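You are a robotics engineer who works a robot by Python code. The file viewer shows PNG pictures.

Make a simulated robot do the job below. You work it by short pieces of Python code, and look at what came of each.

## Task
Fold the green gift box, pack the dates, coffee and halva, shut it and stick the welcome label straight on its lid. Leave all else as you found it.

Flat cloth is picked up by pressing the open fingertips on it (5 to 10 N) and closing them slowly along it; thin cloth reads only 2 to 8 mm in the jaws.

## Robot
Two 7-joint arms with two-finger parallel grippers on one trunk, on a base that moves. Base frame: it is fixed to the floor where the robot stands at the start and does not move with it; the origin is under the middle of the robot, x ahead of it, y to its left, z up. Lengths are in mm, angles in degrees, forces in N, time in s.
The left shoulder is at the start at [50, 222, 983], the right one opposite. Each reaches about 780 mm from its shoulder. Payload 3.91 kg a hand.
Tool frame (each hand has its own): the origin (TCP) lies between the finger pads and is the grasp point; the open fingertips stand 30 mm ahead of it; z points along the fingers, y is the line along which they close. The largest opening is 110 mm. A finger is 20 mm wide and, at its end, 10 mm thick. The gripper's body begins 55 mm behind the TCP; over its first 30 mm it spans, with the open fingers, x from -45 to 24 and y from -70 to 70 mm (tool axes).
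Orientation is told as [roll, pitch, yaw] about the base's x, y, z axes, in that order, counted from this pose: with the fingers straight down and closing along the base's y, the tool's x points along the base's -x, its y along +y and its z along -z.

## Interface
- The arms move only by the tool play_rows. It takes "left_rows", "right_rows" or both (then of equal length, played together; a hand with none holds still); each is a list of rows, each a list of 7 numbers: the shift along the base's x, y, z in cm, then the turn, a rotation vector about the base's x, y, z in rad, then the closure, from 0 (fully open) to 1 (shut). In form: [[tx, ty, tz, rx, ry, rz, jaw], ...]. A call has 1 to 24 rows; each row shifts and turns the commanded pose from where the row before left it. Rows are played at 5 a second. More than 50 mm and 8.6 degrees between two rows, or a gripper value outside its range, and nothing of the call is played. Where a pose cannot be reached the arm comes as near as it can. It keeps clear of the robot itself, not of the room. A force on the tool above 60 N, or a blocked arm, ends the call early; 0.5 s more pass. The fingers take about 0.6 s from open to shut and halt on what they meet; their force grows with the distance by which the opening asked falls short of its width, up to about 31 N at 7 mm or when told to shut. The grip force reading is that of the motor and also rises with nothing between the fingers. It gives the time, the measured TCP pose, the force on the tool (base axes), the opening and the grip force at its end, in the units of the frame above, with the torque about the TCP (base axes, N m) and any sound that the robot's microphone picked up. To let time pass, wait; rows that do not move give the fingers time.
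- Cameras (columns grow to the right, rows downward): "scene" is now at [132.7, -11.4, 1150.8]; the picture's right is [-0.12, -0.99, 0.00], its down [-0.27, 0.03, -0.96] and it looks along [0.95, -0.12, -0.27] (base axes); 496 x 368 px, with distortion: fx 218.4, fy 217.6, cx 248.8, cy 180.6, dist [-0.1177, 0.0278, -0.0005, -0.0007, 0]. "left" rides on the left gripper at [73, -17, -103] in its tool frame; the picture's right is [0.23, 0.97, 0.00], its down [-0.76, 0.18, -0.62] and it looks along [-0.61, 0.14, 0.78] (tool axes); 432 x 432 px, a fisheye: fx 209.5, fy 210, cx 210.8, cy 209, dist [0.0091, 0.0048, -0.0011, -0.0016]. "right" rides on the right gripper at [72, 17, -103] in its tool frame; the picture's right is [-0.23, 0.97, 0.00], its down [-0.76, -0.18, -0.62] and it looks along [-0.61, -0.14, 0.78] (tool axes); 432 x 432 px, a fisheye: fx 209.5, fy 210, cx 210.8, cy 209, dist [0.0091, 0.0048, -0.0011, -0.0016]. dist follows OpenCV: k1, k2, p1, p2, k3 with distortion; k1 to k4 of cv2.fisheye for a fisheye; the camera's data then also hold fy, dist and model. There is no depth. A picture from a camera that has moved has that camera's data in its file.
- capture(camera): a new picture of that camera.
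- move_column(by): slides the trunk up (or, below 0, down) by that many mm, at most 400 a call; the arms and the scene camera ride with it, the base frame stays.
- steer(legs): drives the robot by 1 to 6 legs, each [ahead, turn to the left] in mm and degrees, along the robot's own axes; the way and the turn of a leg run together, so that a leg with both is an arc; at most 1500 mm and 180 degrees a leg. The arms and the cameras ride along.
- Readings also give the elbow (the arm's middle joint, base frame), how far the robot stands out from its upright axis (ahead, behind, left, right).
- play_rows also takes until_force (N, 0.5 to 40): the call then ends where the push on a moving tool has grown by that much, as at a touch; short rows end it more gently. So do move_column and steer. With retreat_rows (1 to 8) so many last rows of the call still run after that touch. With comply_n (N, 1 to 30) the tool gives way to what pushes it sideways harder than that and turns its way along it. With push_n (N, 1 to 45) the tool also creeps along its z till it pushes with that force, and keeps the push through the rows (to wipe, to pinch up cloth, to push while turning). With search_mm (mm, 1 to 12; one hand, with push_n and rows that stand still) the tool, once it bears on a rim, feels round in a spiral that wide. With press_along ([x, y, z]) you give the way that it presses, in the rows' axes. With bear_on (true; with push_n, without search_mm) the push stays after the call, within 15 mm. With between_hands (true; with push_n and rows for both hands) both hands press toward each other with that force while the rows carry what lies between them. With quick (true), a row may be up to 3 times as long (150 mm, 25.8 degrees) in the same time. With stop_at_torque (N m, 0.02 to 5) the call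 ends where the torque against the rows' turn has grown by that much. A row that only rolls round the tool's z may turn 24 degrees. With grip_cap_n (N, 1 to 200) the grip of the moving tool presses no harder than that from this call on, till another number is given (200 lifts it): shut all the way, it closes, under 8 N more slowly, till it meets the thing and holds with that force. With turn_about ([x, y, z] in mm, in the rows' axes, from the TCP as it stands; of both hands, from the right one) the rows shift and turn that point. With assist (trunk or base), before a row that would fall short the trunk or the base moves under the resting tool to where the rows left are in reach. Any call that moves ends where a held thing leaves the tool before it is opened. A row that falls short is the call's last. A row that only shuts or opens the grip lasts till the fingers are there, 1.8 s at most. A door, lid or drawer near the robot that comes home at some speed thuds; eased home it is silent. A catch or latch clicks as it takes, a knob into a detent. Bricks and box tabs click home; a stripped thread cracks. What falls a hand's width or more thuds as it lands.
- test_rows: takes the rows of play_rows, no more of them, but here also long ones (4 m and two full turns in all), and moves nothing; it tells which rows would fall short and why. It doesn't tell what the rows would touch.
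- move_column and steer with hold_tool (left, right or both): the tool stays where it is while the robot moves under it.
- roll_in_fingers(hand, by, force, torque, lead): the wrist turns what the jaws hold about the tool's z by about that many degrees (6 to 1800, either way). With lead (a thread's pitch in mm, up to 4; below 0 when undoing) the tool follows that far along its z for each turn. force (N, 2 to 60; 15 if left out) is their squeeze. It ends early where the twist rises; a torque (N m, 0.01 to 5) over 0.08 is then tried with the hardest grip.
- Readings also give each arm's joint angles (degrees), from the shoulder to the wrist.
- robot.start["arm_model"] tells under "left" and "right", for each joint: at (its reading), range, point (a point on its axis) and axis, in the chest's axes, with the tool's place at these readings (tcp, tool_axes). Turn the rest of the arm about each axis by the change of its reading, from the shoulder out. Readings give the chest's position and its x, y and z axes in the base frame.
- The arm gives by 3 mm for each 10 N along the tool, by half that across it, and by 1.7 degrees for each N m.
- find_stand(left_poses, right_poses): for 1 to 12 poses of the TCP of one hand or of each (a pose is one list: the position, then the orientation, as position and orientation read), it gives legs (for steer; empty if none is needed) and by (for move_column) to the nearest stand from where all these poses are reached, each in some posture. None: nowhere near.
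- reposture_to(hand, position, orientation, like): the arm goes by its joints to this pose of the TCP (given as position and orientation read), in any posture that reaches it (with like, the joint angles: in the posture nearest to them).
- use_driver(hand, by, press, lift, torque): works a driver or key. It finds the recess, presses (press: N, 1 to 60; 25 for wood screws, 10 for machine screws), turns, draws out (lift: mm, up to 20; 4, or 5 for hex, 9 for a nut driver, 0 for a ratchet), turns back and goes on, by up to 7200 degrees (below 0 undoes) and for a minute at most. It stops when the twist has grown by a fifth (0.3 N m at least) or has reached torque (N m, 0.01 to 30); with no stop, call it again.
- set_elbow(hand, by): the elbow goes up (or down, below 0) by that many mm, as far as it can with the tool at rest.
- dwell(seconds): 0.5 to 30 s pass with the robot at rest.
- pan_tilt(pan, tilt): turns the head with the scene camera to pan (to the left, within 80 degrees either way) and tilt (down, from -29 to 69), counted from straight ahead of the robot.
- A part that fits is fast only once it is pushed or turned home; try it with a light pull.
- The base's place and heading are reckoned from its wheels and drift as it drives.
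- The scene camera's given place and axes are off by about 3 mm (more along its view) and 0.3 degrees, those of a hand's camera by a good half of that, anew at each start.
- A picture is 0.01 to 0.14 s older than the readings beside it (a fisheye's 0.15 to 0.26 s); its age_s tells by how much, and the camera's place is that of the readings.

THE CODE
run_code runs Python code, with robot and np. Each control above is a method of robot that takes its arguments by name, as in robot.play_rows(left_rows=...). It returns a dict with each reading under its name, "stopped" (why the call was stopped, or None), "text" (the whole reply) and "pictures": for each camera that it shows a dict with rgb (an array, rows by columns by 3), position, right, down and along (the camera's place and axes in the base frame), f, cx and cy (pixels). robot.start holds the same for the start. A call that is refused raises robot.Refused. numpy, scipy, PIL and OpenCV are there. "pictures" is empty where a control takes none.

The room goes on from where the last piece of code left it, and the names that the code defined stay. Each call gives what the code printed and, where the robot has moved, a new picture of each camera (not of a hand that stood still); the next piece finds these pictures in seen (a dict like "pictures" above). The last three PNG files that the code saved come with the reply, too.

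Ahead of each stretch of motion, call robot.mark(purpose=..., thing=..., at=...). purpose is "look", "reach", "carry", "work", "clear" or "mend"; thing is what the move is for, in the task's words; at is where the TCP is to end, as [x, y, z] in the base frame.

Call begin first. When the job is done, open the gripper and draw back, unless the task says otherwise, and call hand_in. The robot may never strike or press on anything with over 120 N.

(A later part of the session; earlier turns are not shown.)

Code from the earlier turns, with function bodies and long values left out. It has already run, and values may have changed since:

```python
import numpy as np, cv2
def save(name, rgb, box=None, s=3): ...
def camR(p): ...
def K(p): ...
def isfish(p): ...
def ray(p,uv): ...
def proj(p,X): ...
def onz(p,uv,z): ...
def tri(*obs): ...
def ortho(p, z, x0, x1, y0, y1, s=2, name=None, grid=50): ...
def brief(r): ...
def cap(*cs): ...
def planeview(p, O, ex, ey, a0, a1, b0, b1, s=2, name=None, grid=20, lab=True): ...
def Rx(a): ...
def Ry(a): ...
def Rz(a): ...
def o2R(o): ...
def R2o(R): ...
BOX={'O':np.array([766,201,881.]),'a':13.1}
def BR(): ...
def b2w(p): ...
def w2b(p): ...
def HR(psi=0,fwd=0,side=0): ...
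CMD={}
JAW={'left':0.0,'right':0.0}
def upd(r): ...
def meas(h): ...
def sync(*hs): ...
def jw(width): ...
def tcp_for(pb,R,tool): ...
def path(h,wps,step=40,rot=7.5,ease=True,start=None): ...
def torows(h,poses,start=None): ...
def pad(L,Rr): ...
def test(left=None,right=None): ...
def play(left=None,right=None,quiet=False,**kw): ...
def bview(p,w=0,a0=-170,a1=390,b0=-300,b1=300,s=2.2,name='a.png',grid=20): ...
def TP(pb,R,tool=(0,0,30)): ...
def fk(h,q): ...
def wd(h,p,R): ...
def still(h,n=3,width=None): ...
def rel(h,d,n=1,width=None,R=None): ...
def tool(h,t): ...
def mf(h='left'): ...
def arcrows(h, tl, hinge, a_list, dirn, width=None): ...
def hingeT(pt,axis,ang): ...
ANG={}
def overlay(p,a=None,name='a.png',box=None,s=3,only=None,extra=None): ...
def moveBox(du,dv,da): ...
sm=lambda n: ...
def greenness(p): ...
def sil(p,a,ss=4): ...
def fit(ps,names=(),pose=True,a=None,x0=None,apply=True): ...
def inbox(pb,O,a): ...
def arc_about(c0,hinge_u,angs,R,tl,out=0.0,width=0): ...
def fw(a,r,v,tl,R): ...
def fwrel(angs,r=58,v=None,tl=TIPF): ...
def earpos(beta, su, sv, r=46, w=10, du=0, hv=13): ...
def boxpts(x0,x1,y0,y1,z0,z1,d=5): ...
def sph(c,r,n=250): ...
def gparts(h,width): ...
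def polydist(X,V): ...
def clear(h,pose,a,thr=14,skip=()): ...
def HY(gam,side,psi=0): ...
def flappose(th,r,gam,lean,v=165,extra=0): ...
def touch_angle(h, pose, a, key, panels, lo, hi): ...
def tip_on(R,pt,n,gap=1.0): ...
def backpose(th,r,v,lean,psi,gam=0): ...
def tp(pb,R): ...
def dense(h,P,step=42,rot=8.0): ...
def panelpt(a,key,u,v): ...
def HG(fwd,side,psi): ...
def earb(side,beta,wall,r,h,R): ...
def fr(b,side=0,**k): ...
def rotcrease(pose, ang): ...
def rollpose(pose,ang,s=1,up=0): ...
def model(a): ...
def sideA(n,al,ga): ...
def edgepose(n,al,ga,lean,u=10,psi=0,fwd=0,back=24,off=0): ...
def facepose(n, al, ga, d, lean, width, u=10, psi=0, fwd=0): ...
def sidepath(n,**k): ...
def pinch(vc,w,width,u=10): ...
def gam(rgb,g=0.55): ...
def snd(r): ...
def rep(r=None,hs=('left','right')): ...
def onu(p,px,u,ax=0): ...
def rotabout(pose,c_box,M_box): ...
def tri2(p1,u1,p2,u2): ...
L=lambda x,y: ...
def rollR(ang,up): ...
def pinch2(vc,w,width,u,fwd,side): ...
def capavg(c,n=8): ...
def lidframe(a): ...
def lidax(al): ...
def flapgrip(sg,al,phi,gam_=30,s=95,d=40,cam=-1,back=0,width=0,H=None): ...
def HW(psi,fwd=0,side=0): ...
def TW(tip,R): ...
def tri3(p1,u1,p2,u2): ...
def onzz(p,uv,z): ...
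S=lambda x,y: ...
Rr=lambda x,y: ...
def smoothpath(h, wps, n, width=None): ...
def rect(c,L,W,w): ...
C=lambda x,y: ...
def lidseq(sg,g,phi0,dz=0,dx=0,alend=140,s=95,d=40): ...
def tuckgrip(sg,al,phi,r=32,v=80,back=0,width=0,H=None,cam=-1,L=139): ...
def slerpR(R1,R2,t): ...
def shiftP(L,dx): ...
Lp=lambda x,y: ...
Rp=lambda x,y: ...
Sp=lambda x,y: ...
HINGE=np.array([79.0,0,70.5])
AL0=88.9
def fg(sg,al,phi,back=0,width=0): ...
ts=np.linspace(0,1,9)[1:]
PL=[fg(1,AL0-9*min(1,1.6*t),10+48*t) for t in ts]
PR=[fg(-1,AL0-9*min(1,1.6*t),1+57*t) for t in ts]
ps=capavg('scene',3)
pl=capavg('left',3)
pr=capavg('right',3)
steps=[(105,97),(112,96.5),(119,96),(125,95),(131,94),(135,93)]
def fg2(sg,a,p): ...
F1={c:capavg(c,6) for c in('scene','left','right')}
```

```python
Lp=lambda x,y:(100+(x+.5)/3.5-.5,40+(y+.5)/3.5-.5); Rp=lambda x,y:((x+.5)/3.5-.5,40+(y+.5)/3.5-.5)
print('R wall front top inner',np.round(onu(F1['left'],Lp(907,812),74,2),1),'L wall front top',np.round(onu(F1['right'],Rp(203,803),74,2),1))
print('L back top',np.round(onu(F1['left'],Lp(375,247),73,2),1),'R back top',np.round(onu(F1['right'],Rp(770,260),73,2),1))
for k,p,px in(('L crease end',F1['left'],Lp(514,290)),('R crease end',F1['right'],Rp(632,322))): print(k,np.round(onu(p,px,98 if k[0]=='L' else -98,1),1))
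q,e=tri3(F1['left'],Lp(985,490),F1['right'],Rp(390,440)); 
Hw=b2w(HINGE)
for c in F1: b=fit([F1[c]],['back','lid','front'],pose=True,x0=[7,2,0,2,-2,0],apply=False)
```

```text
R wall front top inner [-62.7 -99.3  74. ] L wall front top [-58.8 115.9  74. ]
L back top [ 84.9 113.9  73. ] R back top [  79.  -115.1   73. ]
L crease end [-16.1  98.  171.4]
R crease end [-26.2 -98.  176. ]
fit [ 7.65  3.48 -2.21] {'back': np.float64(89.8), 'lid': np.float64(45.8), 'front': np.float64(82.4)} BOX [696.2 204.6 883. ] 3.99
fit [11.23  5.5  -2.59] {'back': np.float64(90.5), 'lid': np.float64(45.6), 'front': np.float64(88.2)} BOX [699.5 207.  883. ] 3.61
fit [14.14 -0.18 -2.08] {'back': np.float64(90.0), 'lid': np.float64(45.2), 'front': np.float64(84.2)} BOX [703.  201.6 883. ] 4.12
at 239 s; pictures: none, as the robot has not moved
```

```python
BOXprev={'O':BOX['O'].copy(),'a':BOX['a']}
b=fit([F1['scene'],F1['left'],F1['right']],['lid','front'],pose=True,a={**ANG,'back':90,'lid':45.5,'front':84},x0=[10,3,-7,0,0])
HINGE=np.array([71.5,0,71.0]); ALn=90+ANG['lid']; print(ALn)
for k,p,px in(('L crease end',F1['left'],Lp(514,290)),('R crease end',F1['right'],Rp(632,322))): print(k,np.round(onu(p,px,98 if k[0]=='L' else -98,1),1))
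print(HINGE+139*lidax(ALn)[0])
a1=tuckgrip(1,ALn,0,back=42,width=30)
p0,R0_=CMD['left']
a0=(p0-30*R0_[:,2]+BR()@np.array([0,3,0]),R0_)
via=[]
for t_,tipb in((0.25,[-48,150,140]),(0.5,[-42,168,160]),(0.75,[-46,152,184])):
    R=slerpR(R0_,a1[1],t_); via.append((TP(tipb,R),R))
JL=JAW['left']; JAW['left']=jw(10)
PL=smoothpath('left',[a0]+via+[(a1[0],a1[1])],8); JAW['left']=JL
PL=[(p,R,jw(10) if i<5 else jw(30)) for i,(p,R,j) in enumerate(PL)]
print(len(PL))
for q in PL:
    c=clear('left',q,ANG,16,skip=('base',))
    if c: print(np.round(w2b(q[0]+30*q[1][:,2])),c)
t=test(left=PL)
```

```text
fit [12.66  5.01 -3.11] {'lid': np.float64(46.2), 'front': np.float64(83.8)} BOX [701.  206.6 883. ] 3.09
136.2141895457204
L crease end [-60.2  98.  196.8]
R crease end [-14.6 -98.  155.5]
[-28.84849493   0.         167.18305238]
18
[-58.  95. 123.] f-/flapL 15
every row is in reach
at 239 s; pictures: scene
```

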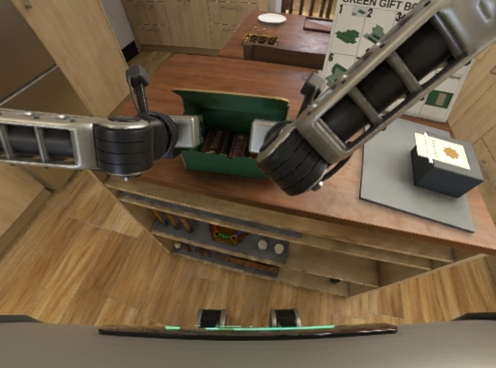

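```python
pL=CMD['left'][0]+np.array([0,0,-4.0]); RL=CMD['left'][1]
robot.mark(purpose="reach",thing="tuck flap of the gift box",at=[float(x) for x in tuckgrip(1,ALn,0)[0]])
hR=(CMD['right'][0],CMD['right'][1],JAW['right'])
r=play(left=[(pL,RL,1.0),(pL,RL,jw(10))]+PL+[PL[-1]])
F2={c:capavg(c,6) for c in('scene','left','right')}
overlay(dict(F2['scene'],rgb=gam(F2['scene']['rgb'])),None,'s.png',(130,40,350,200),5)
overlay(dict(F2['left'],rgb=gam(F2['left']['rgb'])),None,'l.png',(0,0,432,280),2.7)
overlay(dict(F2['right'],rgb=gam(F2['right']['rgb'])),None,'r.png',(0,40,332,280),3.5)
```

```text
t 244.3 stopped:  
  left: tipmid [-51.6 122.6 189.7] ori [ 89.9 -43.5 179.9] F [0.7 0.3 0.1] T [0.01 0.03 0.  ] w 30.0 g 0.1 q [74, 54, -86, 74, -5, 80, 32]
  right: tipmid [ -24.5 -104.8  111.2] ori [ -4.   57.3 177.5] F [ 0.9 -0.6  3.2] T [-0.08 -0.24  0.01] w 2.2 g 13.0 q [120, 7, -131, 129, -135, 84, 144]
at 244 s; pictures: scene, left, s.png, l.png, r.png
```

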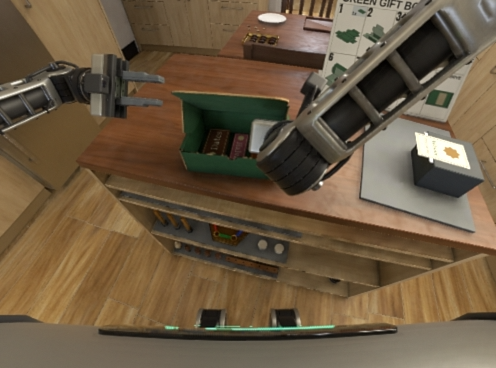

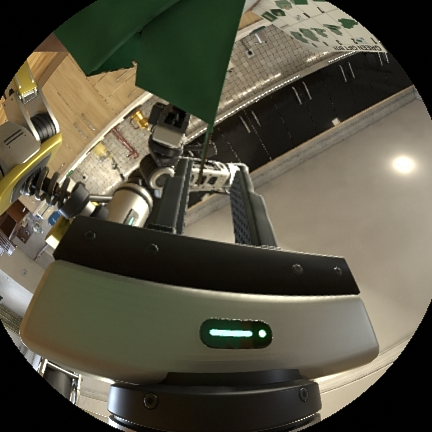

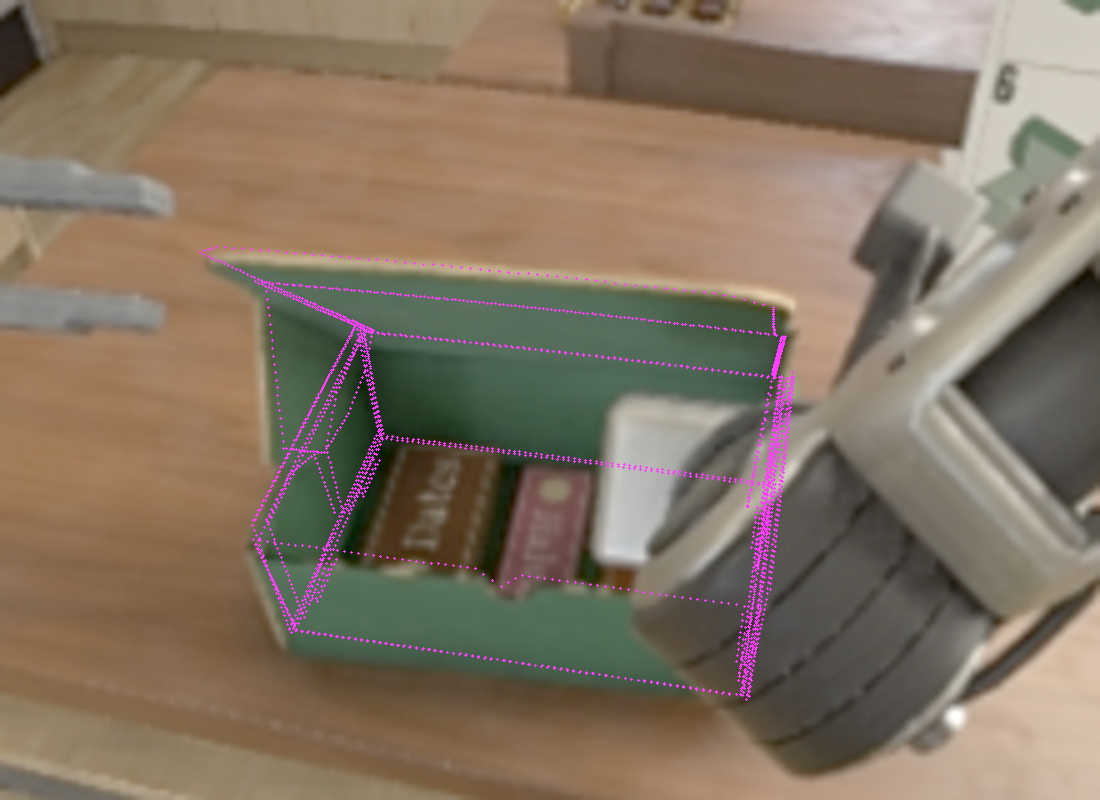

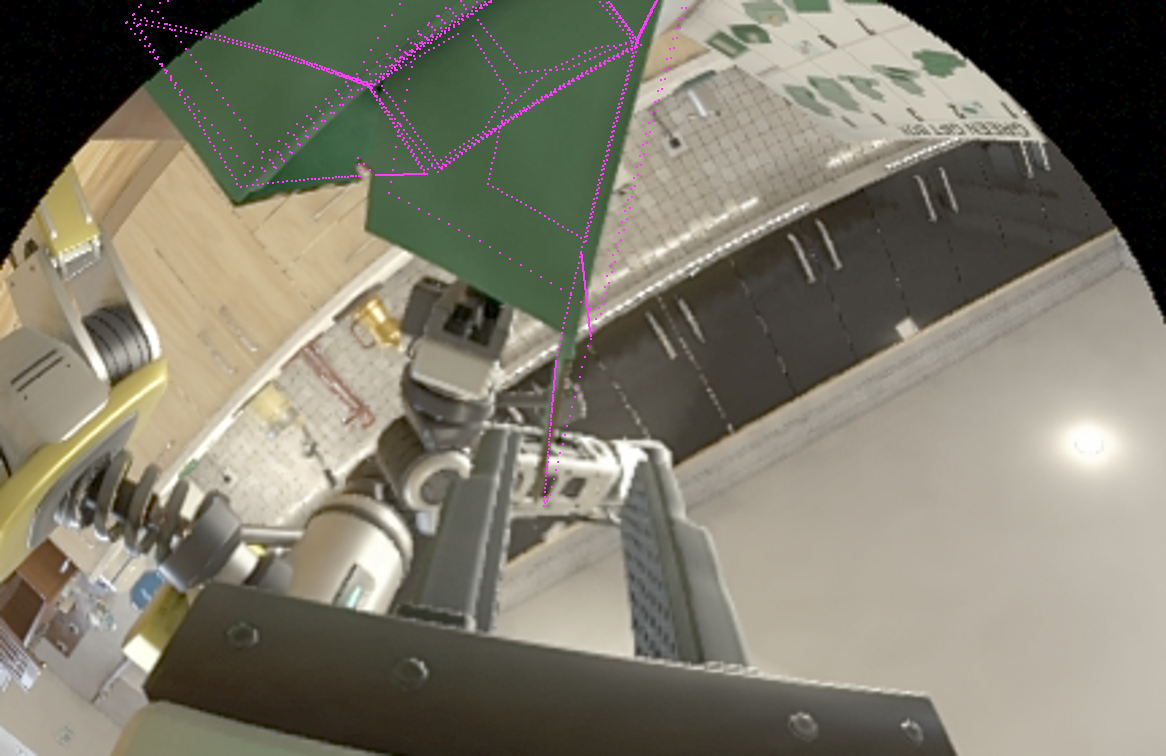

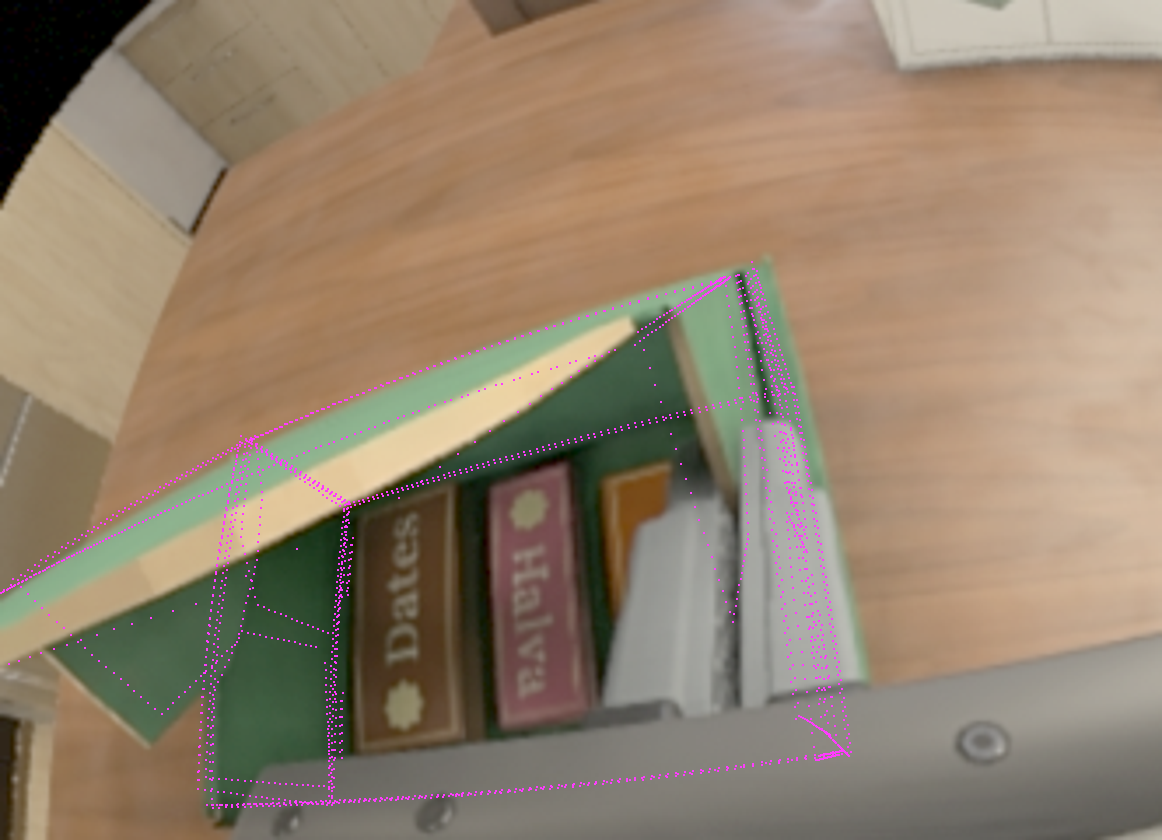

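```python
sync('left')
b=fit([F2['scene'],F2['left'],F2['right']],['lid','front','back','flapL'],pose=True,a={**ANG,'flapL':88},x0=[-6,-3,6,0,0,0,0])
for c in F2: b=fit([F2[c]],['lid'],pose=True,apply=False)
overlay(dict(F2['scene'],rgb=gam(F2['scene']['rgb'])),None,'s.png',(130,40,350,200),5)
overlay(dict(F2['left'],rgb=gam(F2['left']['rgb'])),None,'l.png',(40,0,280,220),4.5)
overlay(dict(F2['right'],rgb=gam(F2['right']['rgb'])),None,'r.png',(0,40,332,280),3.5)
```

```text
fit [-5.26 -1.53  3.05] {'lid': np.float64(46.2), 'front': np.float64(86.7), 'back': np.float64(89.2), 'flapL': np.float64(84.6)} BOX [695.8 204.8 883. ] 6.15
fit [-2.61 -0.87 -0.51] {'lid': np.float64(46.8)} BOX [693.3 203.7 883. ] 5.63
fit [-0.35  0.37  1.1 ] {'lid': np.float64(44.5)} BOX [695.4 205.1 883. ] 7.24
fit [ 2.07 -6.02 -0.19] {'lid': np.float64(46.0)} BOX [698.5 199.  883. ] 5.96
at 244 s; pictures: s.png, l.png, r.png
```

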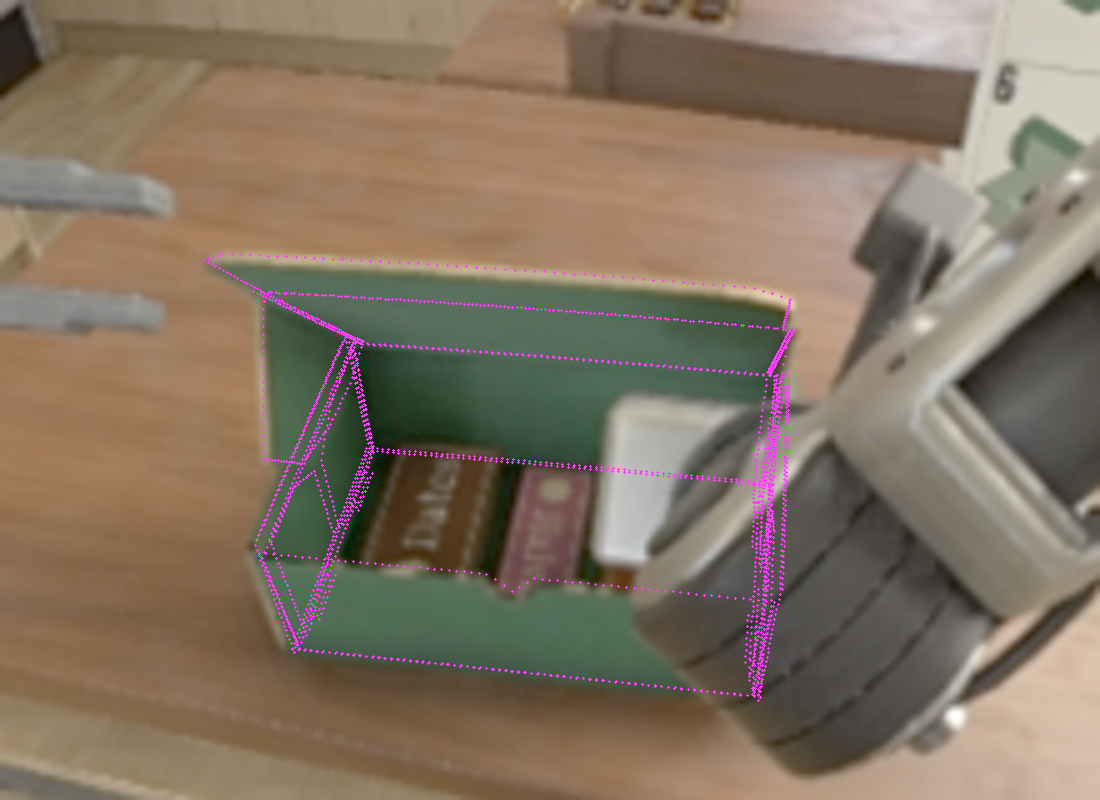

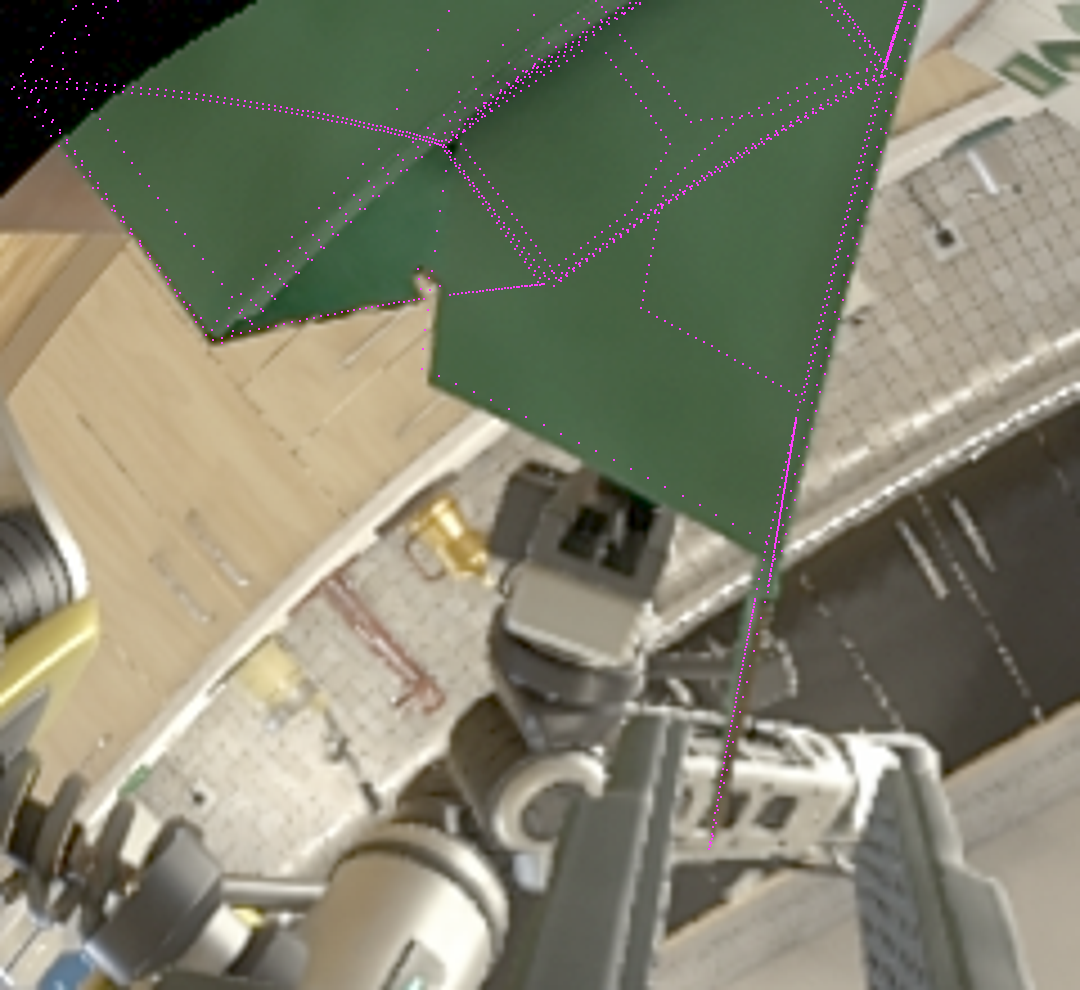

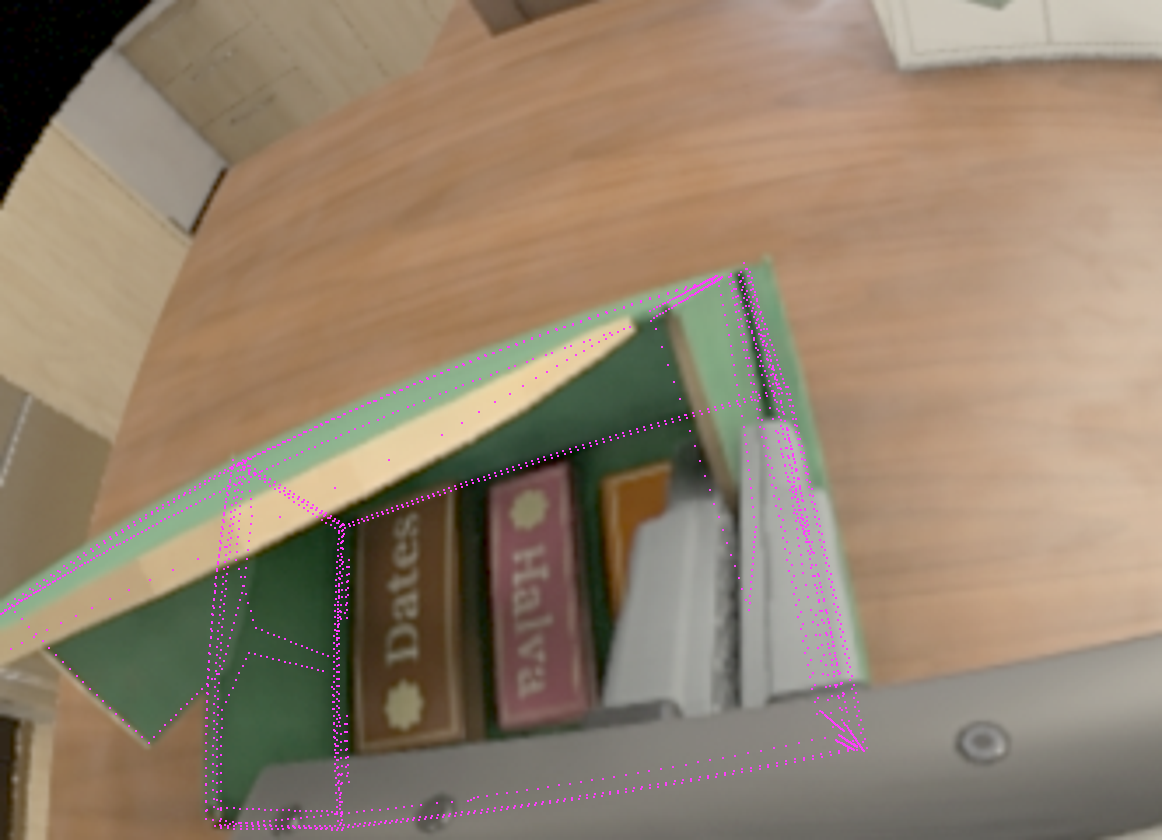

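```python
HINGE=np.array([72.5,0,71.0]); ALn=135.0
def RLab(yaw,pitch,cs):
    y_,b_=np.radians(yaw),np.radians(pitch); z=np.array([np.cos(y_)*np.cos(b_),np.sin(y_)*np.cos(b_),-np.sin(b_)]); x=cs*np.array([-np.sin(y_),np.cos(y_),0]); return np.c_[x,np.cross(z,x),z]
labE=np.array([753.4,-201.5,961.5]); labD=np.array([np.cos(np.radians(-97)),np.sin(np.radians(-97)),0])
pR,RR=CMD['right']
for psi,cs in((180,1),(-90,1),(-90,-1),(0,-1)):
    Rp_=HR(psi if psi!=180 else -179,10)
    seq=[(pR-30*RR[:,2],RR,1),(TP([-30,-175,150],slerpR(RR,Rp_,.5)),slerpR(RR,Rp_,.5),1),(TP([-20,-40,190],Rp_),Rp_,1),(TP([-45,-20,76],Rp_),Rp_,1)]
    Rg=RLab(-97,8,cs); Rm=slerpR(Rp_,Rg,.5)
    seq+=[(TW([720,0,1000],Rm),Rm,1),(TW(labE-40*labD,Rg),Rg,1),(TW(labE+17*labD,Rg),Rg,1),(TW(labE-20*labD+[0,0,70],Rg),Rg,1)]
    for yw,tip in((-70,[720,-110,1030]),(-40,[690,30,1030]),(-15,[665,130,1010]),(6,b2w([-35,-16,90]))):
        R=RLab(yw,12,cs); seq.append((TW(tip,R),R,1))
    seq.append((TW(b2w([-70,-16,90]),R),R,1))
    print(psi,cs,[round(wd('right',q[0],q[1])) for q in seq]); t=test(right=seq)
```

```text
180 1 [267, 282, 444, 425, 473, 531, 507, 500, 407, 380, 371, 363, 350]
right hand would fall short: row 6, 7, 8, 9 (row 6: joint 3, 6 at its end (1 is at the shoulder); short by 21.0 mm and 6.0 degrees; another posture of the arm reaches the last pose; with assist the robot looks for a place from which the rows are in reach)
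-90 1 [267, 268, 444, 425, 424, 531, 507, 500, 407, 380, 371, 363, 350]
right hand would fall short: row 6, 7, 8, 9 (row 6: joint 3, 6 at its end (1 is at the shoulder); short by 21.0 mm and 8.0 degrees; another posture of the arm reaches the last pose; with assist the robot looks for a place from which the rows are in reach)
-90 -1 [267, 268, 444, 425, 520, 531, 507, 500, 407, 380, 371, 363, 350]
right hand would fall short: row 6, 7, 8, 9 (row 6: joint 3, 6 at its end (1 is at the shoulder); short by 46.0 mm and 17.0 degrees; another posture of the arm reaches the last pose; with assist the robot looks for a place from which the rows are in reach)
0 -1 [267, 337, 444, 425, 473, 531, 507, 500, 407, 380, 371, 363, 350]
right hand would fall short: row 2, 3, 4, 5, 6, 7, 8, 9, 10, 11, 12, 13 (row 2: joint 6, 7 at its end (1 is at the shoulder); short by 21.0 mm and 27.0 degrees; another posture of the arm reaches the last pose; with assist the robot looks for a place from which the rows are in reach)
at 244 s; pictures: scene
```

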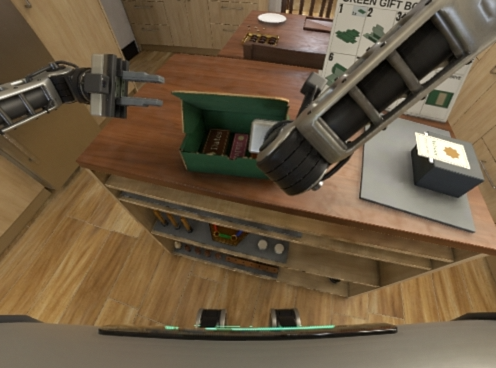

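```python
RT=30
def tg(al,phi,back=0,width=0): return tuckgrip(1,al,phi,r=RT,back=back,width=width,L=139.5)
a=tg(ALn,0,22); b=tg(ALn,0)
PL=path('left',[(a[0],a[1],None,2),(b[0],b[1],None,2)])
PL+=[PL[-1]]
r=play(left=PL)
pl=capavg('left',3); save('l.png',gam(pl['rgb']),(120,60,320,260),4)
Rp_=HR(-179.9,22)
JR=JAW['right']; JAW['right']=jw(10)
Rm=slerpR(RR,Rp_,.25)
PR=smoothpath('right',[(pR-30*RR[:,2]+BR()@np.array([0,-3,0]),RR),(TP([-50,-165,135],Rm),Rm),(TP([-25,-165,190],slerpR(RR,Rp_,.7)),slerpR(RR,Rp_,.7)),(TP([-2,-110,200],Rp_),Rp_),(TP([5,-40,175],Rp_),Rp_)],8)
JAW['right']=JR
print(len(PR))
for q in PR:
    c=clear('right',q,ANG,16,skip=('base',))
    if c: print(np.round(w2b(q[0]+30*q[1][:,2])),c)
t=test(right=PR)
```

```text
t 245.4 stopped:  
  left: tipmid [-47.3  79.9 192.8] ori [ 90.2 -45.4 179.8] F [ 0.7 -0.5  0.1] T [ 0.01 -0.04  0.  ] w 30.0 g 0.0 q [73, 56, -86, 86, -4, 67, 34]
  right: tipmid [ -24.7 -102.1  111.2] ori [ -4.   57.3 174.5] F [-0.  -0.4  3.2] T [-0.07 -0.21  0.04] w 2.2 g 12.9 q [120, 7, -131, 129, -135, 84, 144]
9
[ -48. -106.  125.] f+/flapR 13, f-/flapR 6
every row is in reach
at 245 s; pictures: scene, left, l.png
```

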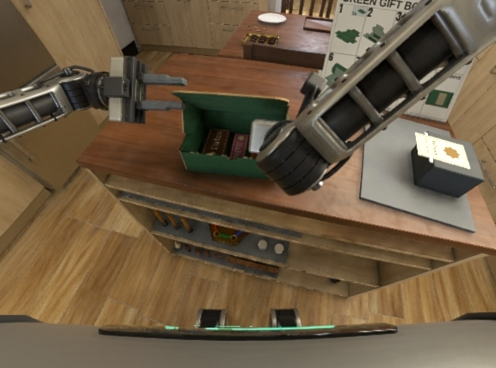

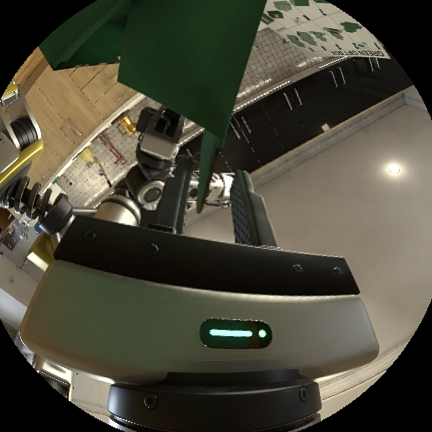

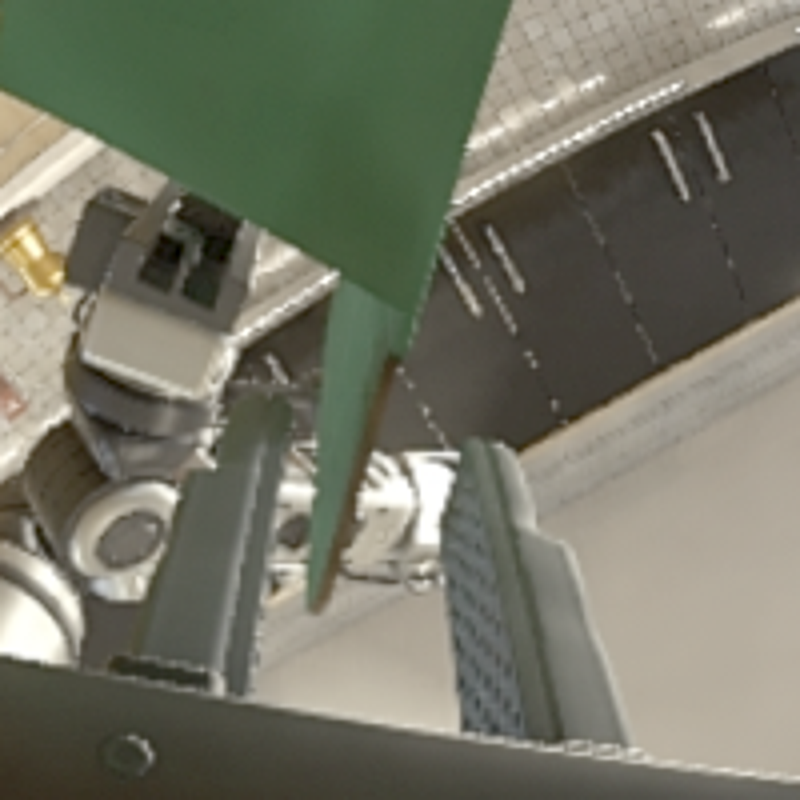

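```python
q=onu(pl,(219.5,148.2),100,1); es,n_=lidax(ALn); print(np.round(q,1),'s',(q-HINGE)@es,'n',(q-HINGE)@n_)
r=play(left=[tg(ALn,0)]*2,grip_cap_n=20)
robot.mark(purpose="work",thing="tuck flap of the gift box",at=[float(x) for x in tg(ALn,97)[0]])
PRr=[(pR,RR,jw(10))]+PR
PLl=[tg(ALn,0)]*5+[tg(ALn,p) for p in(6,14,22,30,38)]
r=play(left=PLl,right=PRr)
ps=capavg('scene',2); save('s.png',gam(ps['rgb']),(100,20,350,200),4)
```

```text
[-27.6 100.  170.2] s 140.88114716691732 n 0.6366202753870458
t 247.5 stopped:  {'left_mean force': [-0.09, -0.08, -0.2], 'right_mean force': [0.66, -0.11, 3.65]}
  left: tipmid [-48.7  78.5 191.7] ori [  89.9  -45.6 -179.8] F [-0.7 -0.  -0.4] T [-0.01  0.06 -0.18] w 2.4 g 19.1 q [73, 56, -86, 86, -5, 67, 34]
  right: tipmid [ -24.7 -102.1  111.4] ori [ -3.8  57.2 174.6] F [ 0.2 -0.   3.8] T [-0.12 -0.19 -0.03] w 2.2 g 13.1 q [120, 8, -131, 129, -135, 83, 144]
t 250.2 stopped:  
  left: tipmid [-55.3  79.5 173.6] ori [  90.1   -7.8 -179.9] F [-0.5 -0.3  1.3] T [-0.    0.25 -0.02] w 2.1 g 20.0 q [64, 56, -77, 87, -10, 67, -2]
  right: tipmid [  4.  -40.6 174.4] ori [1.00e-01 2.21e+01 1.80e+02] F [-0.8 -0.2 -0.6] T [-0.01 -0.02  0.04] w 10.3 g 0.0 q [123, 11, -115, 95, -81, 70, 87]
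at 250 s; pictures: scene, right, left, s.png
```

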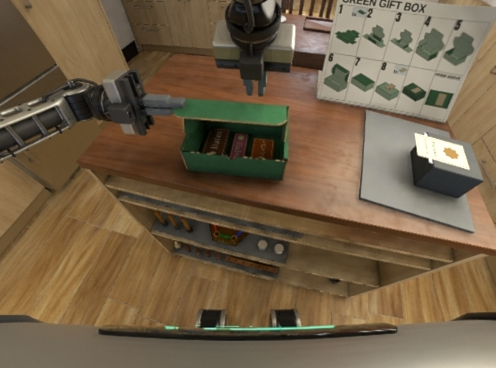

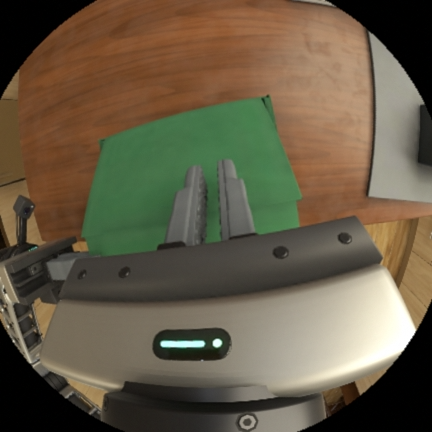

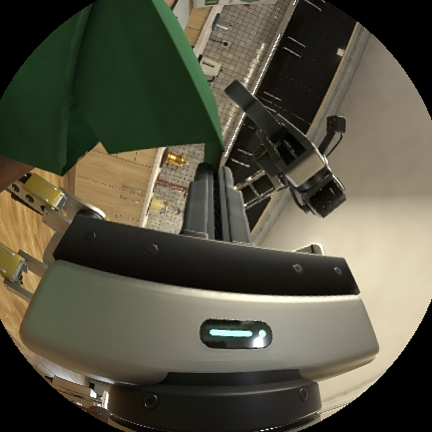

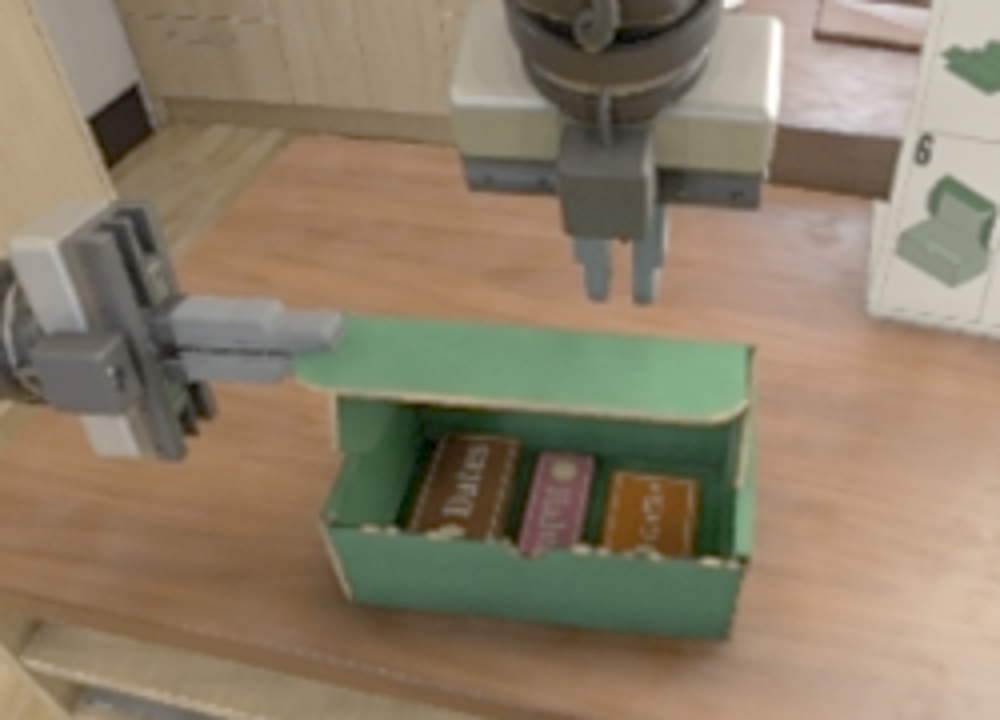

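```python
def tg(al,phi,back=0,width=0,L=140.5): return tuckgrip(1,al,phi,r=RT,back=back,width=width,L=L)
steps=[(135,46),(135,54),(135,62),(135,70),(135,78),(136,85),(138,91),(140,96.5),(143,101),(146,103)]
r=play(left=[tg(a,p) for a,p in steps+steps[-1:]])
ANG.update(back=90,lid=56,tuck=103,flapL=86,flapR=86,front=85)
F3={c:capavg(c,6) for c in('scene','left','right')}
overlay(dict(F3['scene'],rgb=gam(F3['scene']['rgb'])),None,'s.png',(140,70,320,200),6)
save('l.png',gam(F3['left']['rgb']),(0,0,300,260),4)
overlay(dict(F3['left'],rgb=gam(F3['left']['rgb'])),None,'l2.png',(0,0,300,260),4)
```

```text
t 252.6 stopped:  
  left: tipmid [-56.4  81.3 122.4] ori [ 89.8  68.3 179.6] F [-1.   0.6  0.2] T [-0.06  0.28 -0.1 ] w 2.1 g 19.3 q [49, 50, -62, 81, -21, 72, -78]
  right: tipmid [  3.9 -40.6 174.5] ori [1.00e-01 2.21e+01 1.80e+02] F [-0.4 -0.6  0.2] T [ 0.04 -0.    0.  ] w 10.3 g 0.2 q [124, 11, -115, 95, -80, 69, 87]
at 253 s; pictures: scene, left, s.png, l.png, l2.png
```

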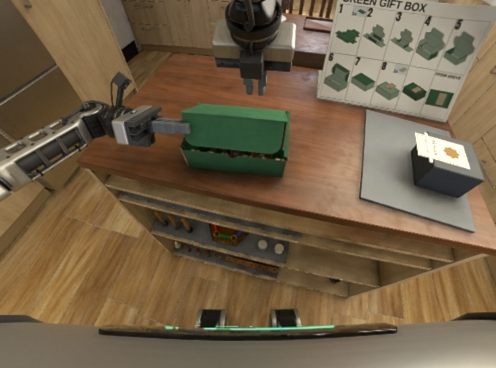

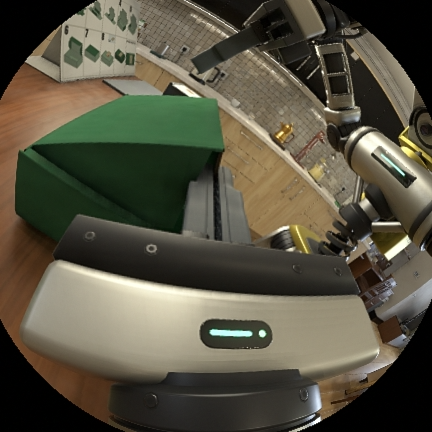

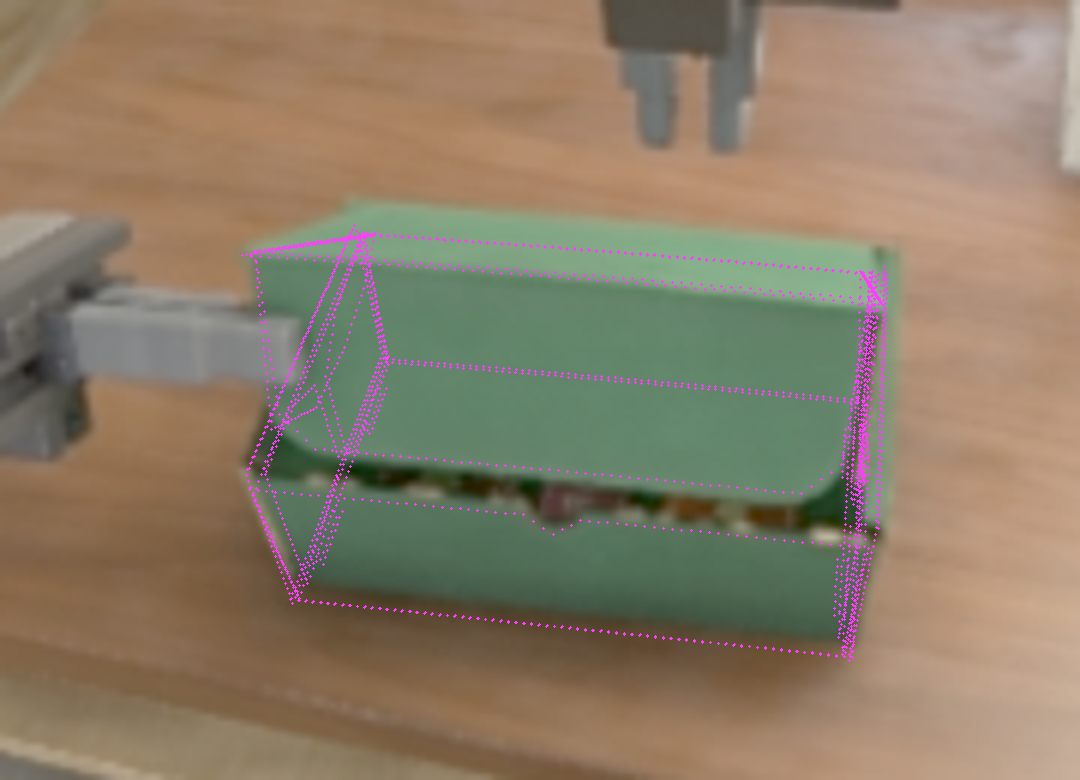

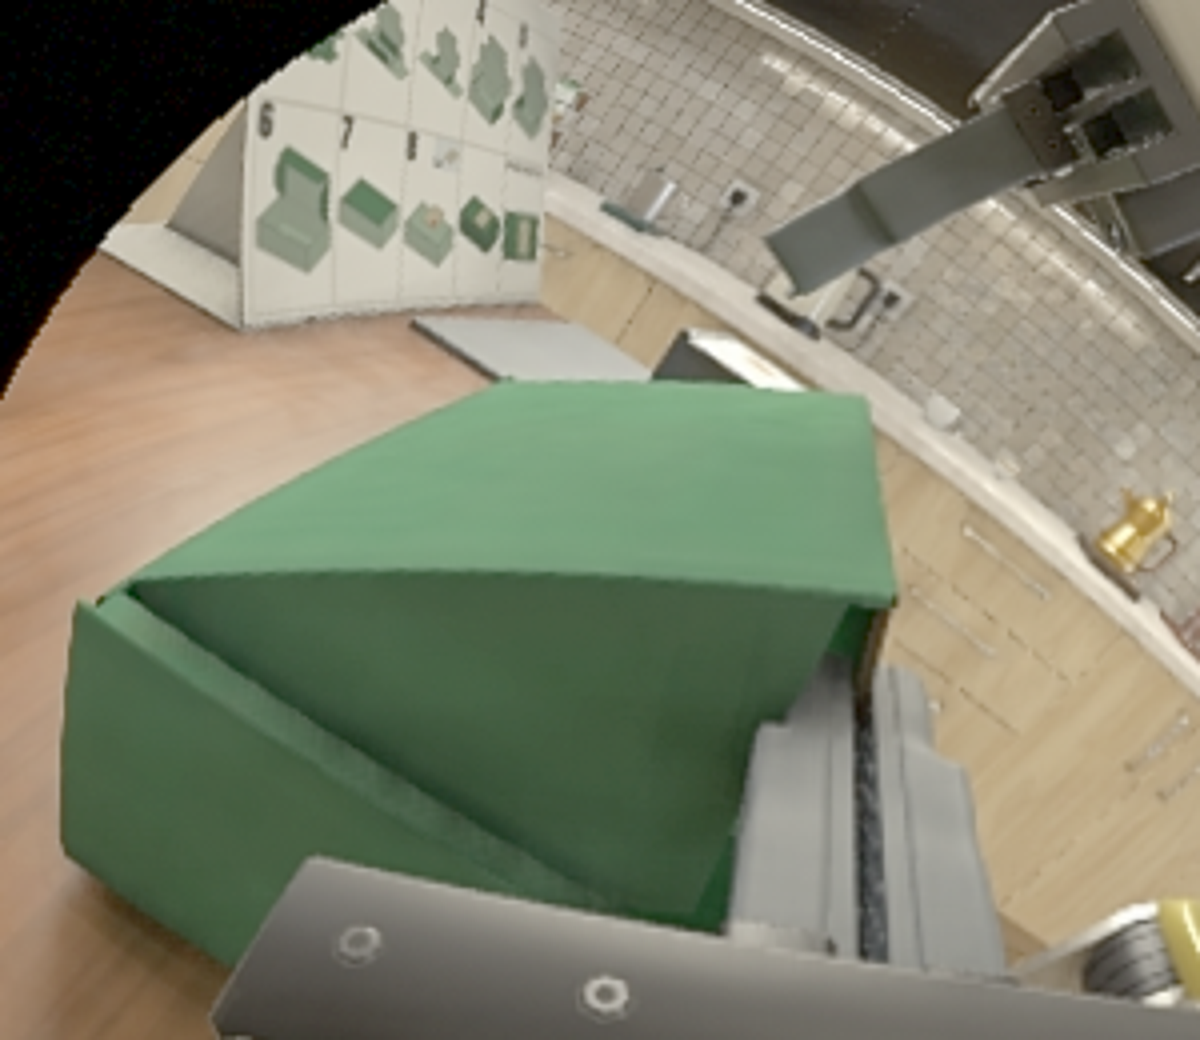

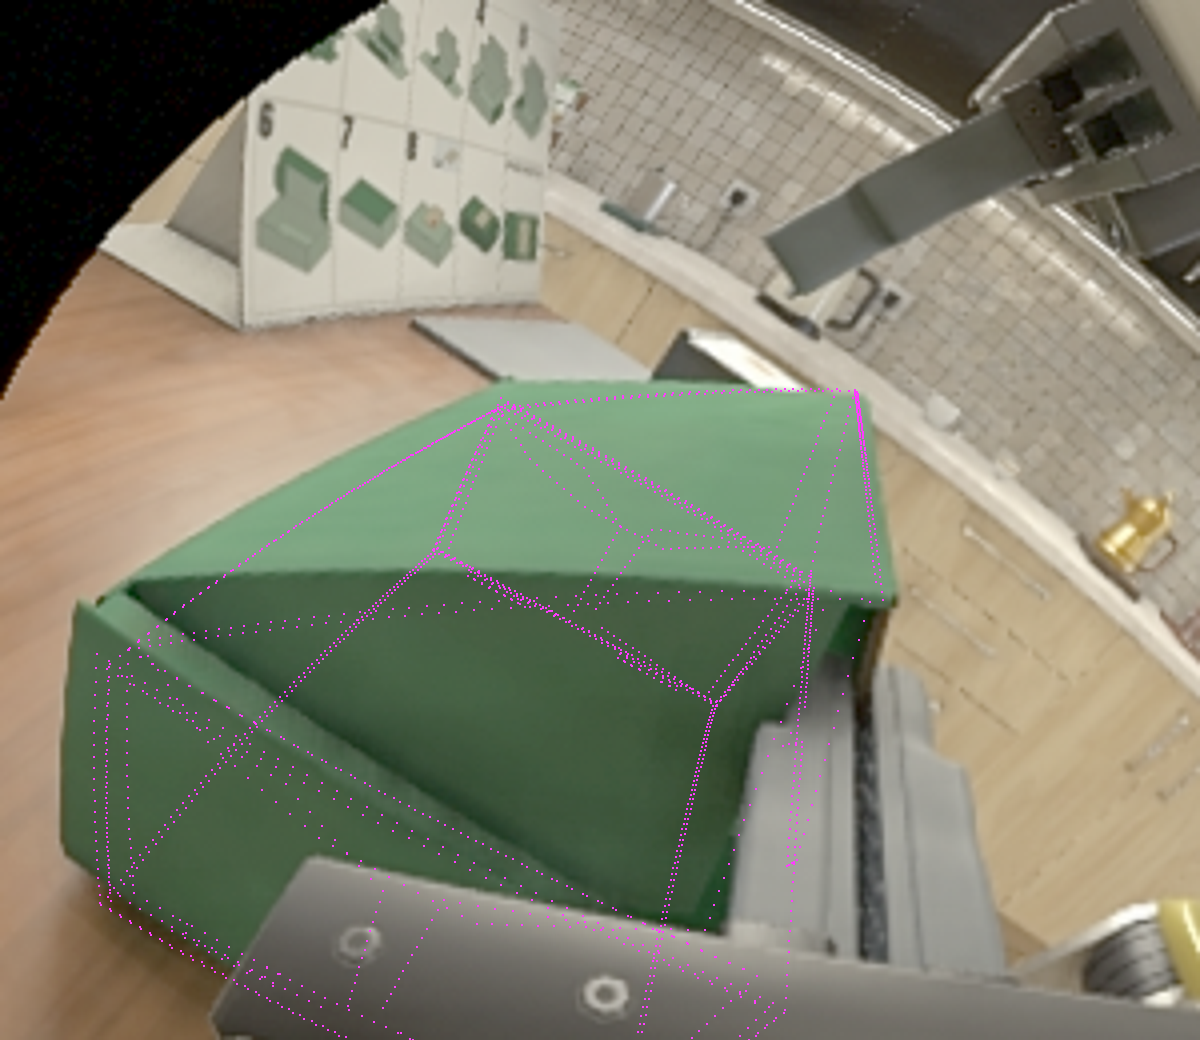

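```python
Rp_=HR(-179.9,8)
def lidpress(al,s=70,v=-30,depth=0,H=None,R=None):
    H=HINGE if H is None else H; R=Rp_ if R is None else R
    es,n=lidax(al); pt=H+s*es+np.array([0,v,0])-n*(1.15-depth)
    Rb_=BR().T@R; c=[np.array([k,0,30.]) for k in(-9,9)]; k=int(np.argmax([(Rb_@x)@n for x in c]))
    return (TP(pt,R,c[k]),R,JAW['right'])
robot.mark(purpose="work",thing="lid of the gift box",at=[float(x) for x in lidpress(180,s=110)[0]])
PR=path('right',[lidpress(146,depth=-16)[:2]+(None,2),lidpress(146,depth=-6)[:2]+(None,2),lidpress(146,depth=1.5)[:2]+(None,2)])
for q in PR: print(np.round(w2b(q[0]+30*q[1][:,2]),1))
r=play(right=PR+[PR[-1]]*2)
F3={c:capavg(c,6) for c in('scene','left')}
overlay(dict(F3['scene'],rgb=gam(F3['scene']['rgb'])),None,'s.png',(140,70,320,200),6)
overlay(dict(F3['left'],rgb=gam(F3['left']['rgb'])),None,'l2.png',(0,0,300,260),4)
```

```text
[ 19.  -35.  150.1]
[ 33.  -30.  125.6]
[ 30.2 -30.  121.5]
[ 27.4 -30.  117.3]
[ 25.3 -30.  114.2]
[ 23.2 -30.  111.1]
t 254.3 stopped:  {'left_mean force': [-2.5, 0.56, 0.07], 'right_mean force': [3.78, -0.05, 4.35]}
  left: tipmid [-55.6  81.4 121.3] ori [ 89.5  67.9 179.3] F [-2.   0.1  0.4] T [-0.04  0.43 -0.14] w 2.1 g 19.6 q [49, 50, -62, 81, -21, 72, -77]
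  right: tipmid [ 23.4 -28.4 114.1] ori [ -0.2   8.4 179.7] F [ 3.4 -1.2  4.2] T [-0.03 -0.11 -0.02] w 10.3 g 0.1 q [111, 7, -115, 78, -72, 72, 72]
at 254 s; pictures: scene, right, s.png, l2.png
```

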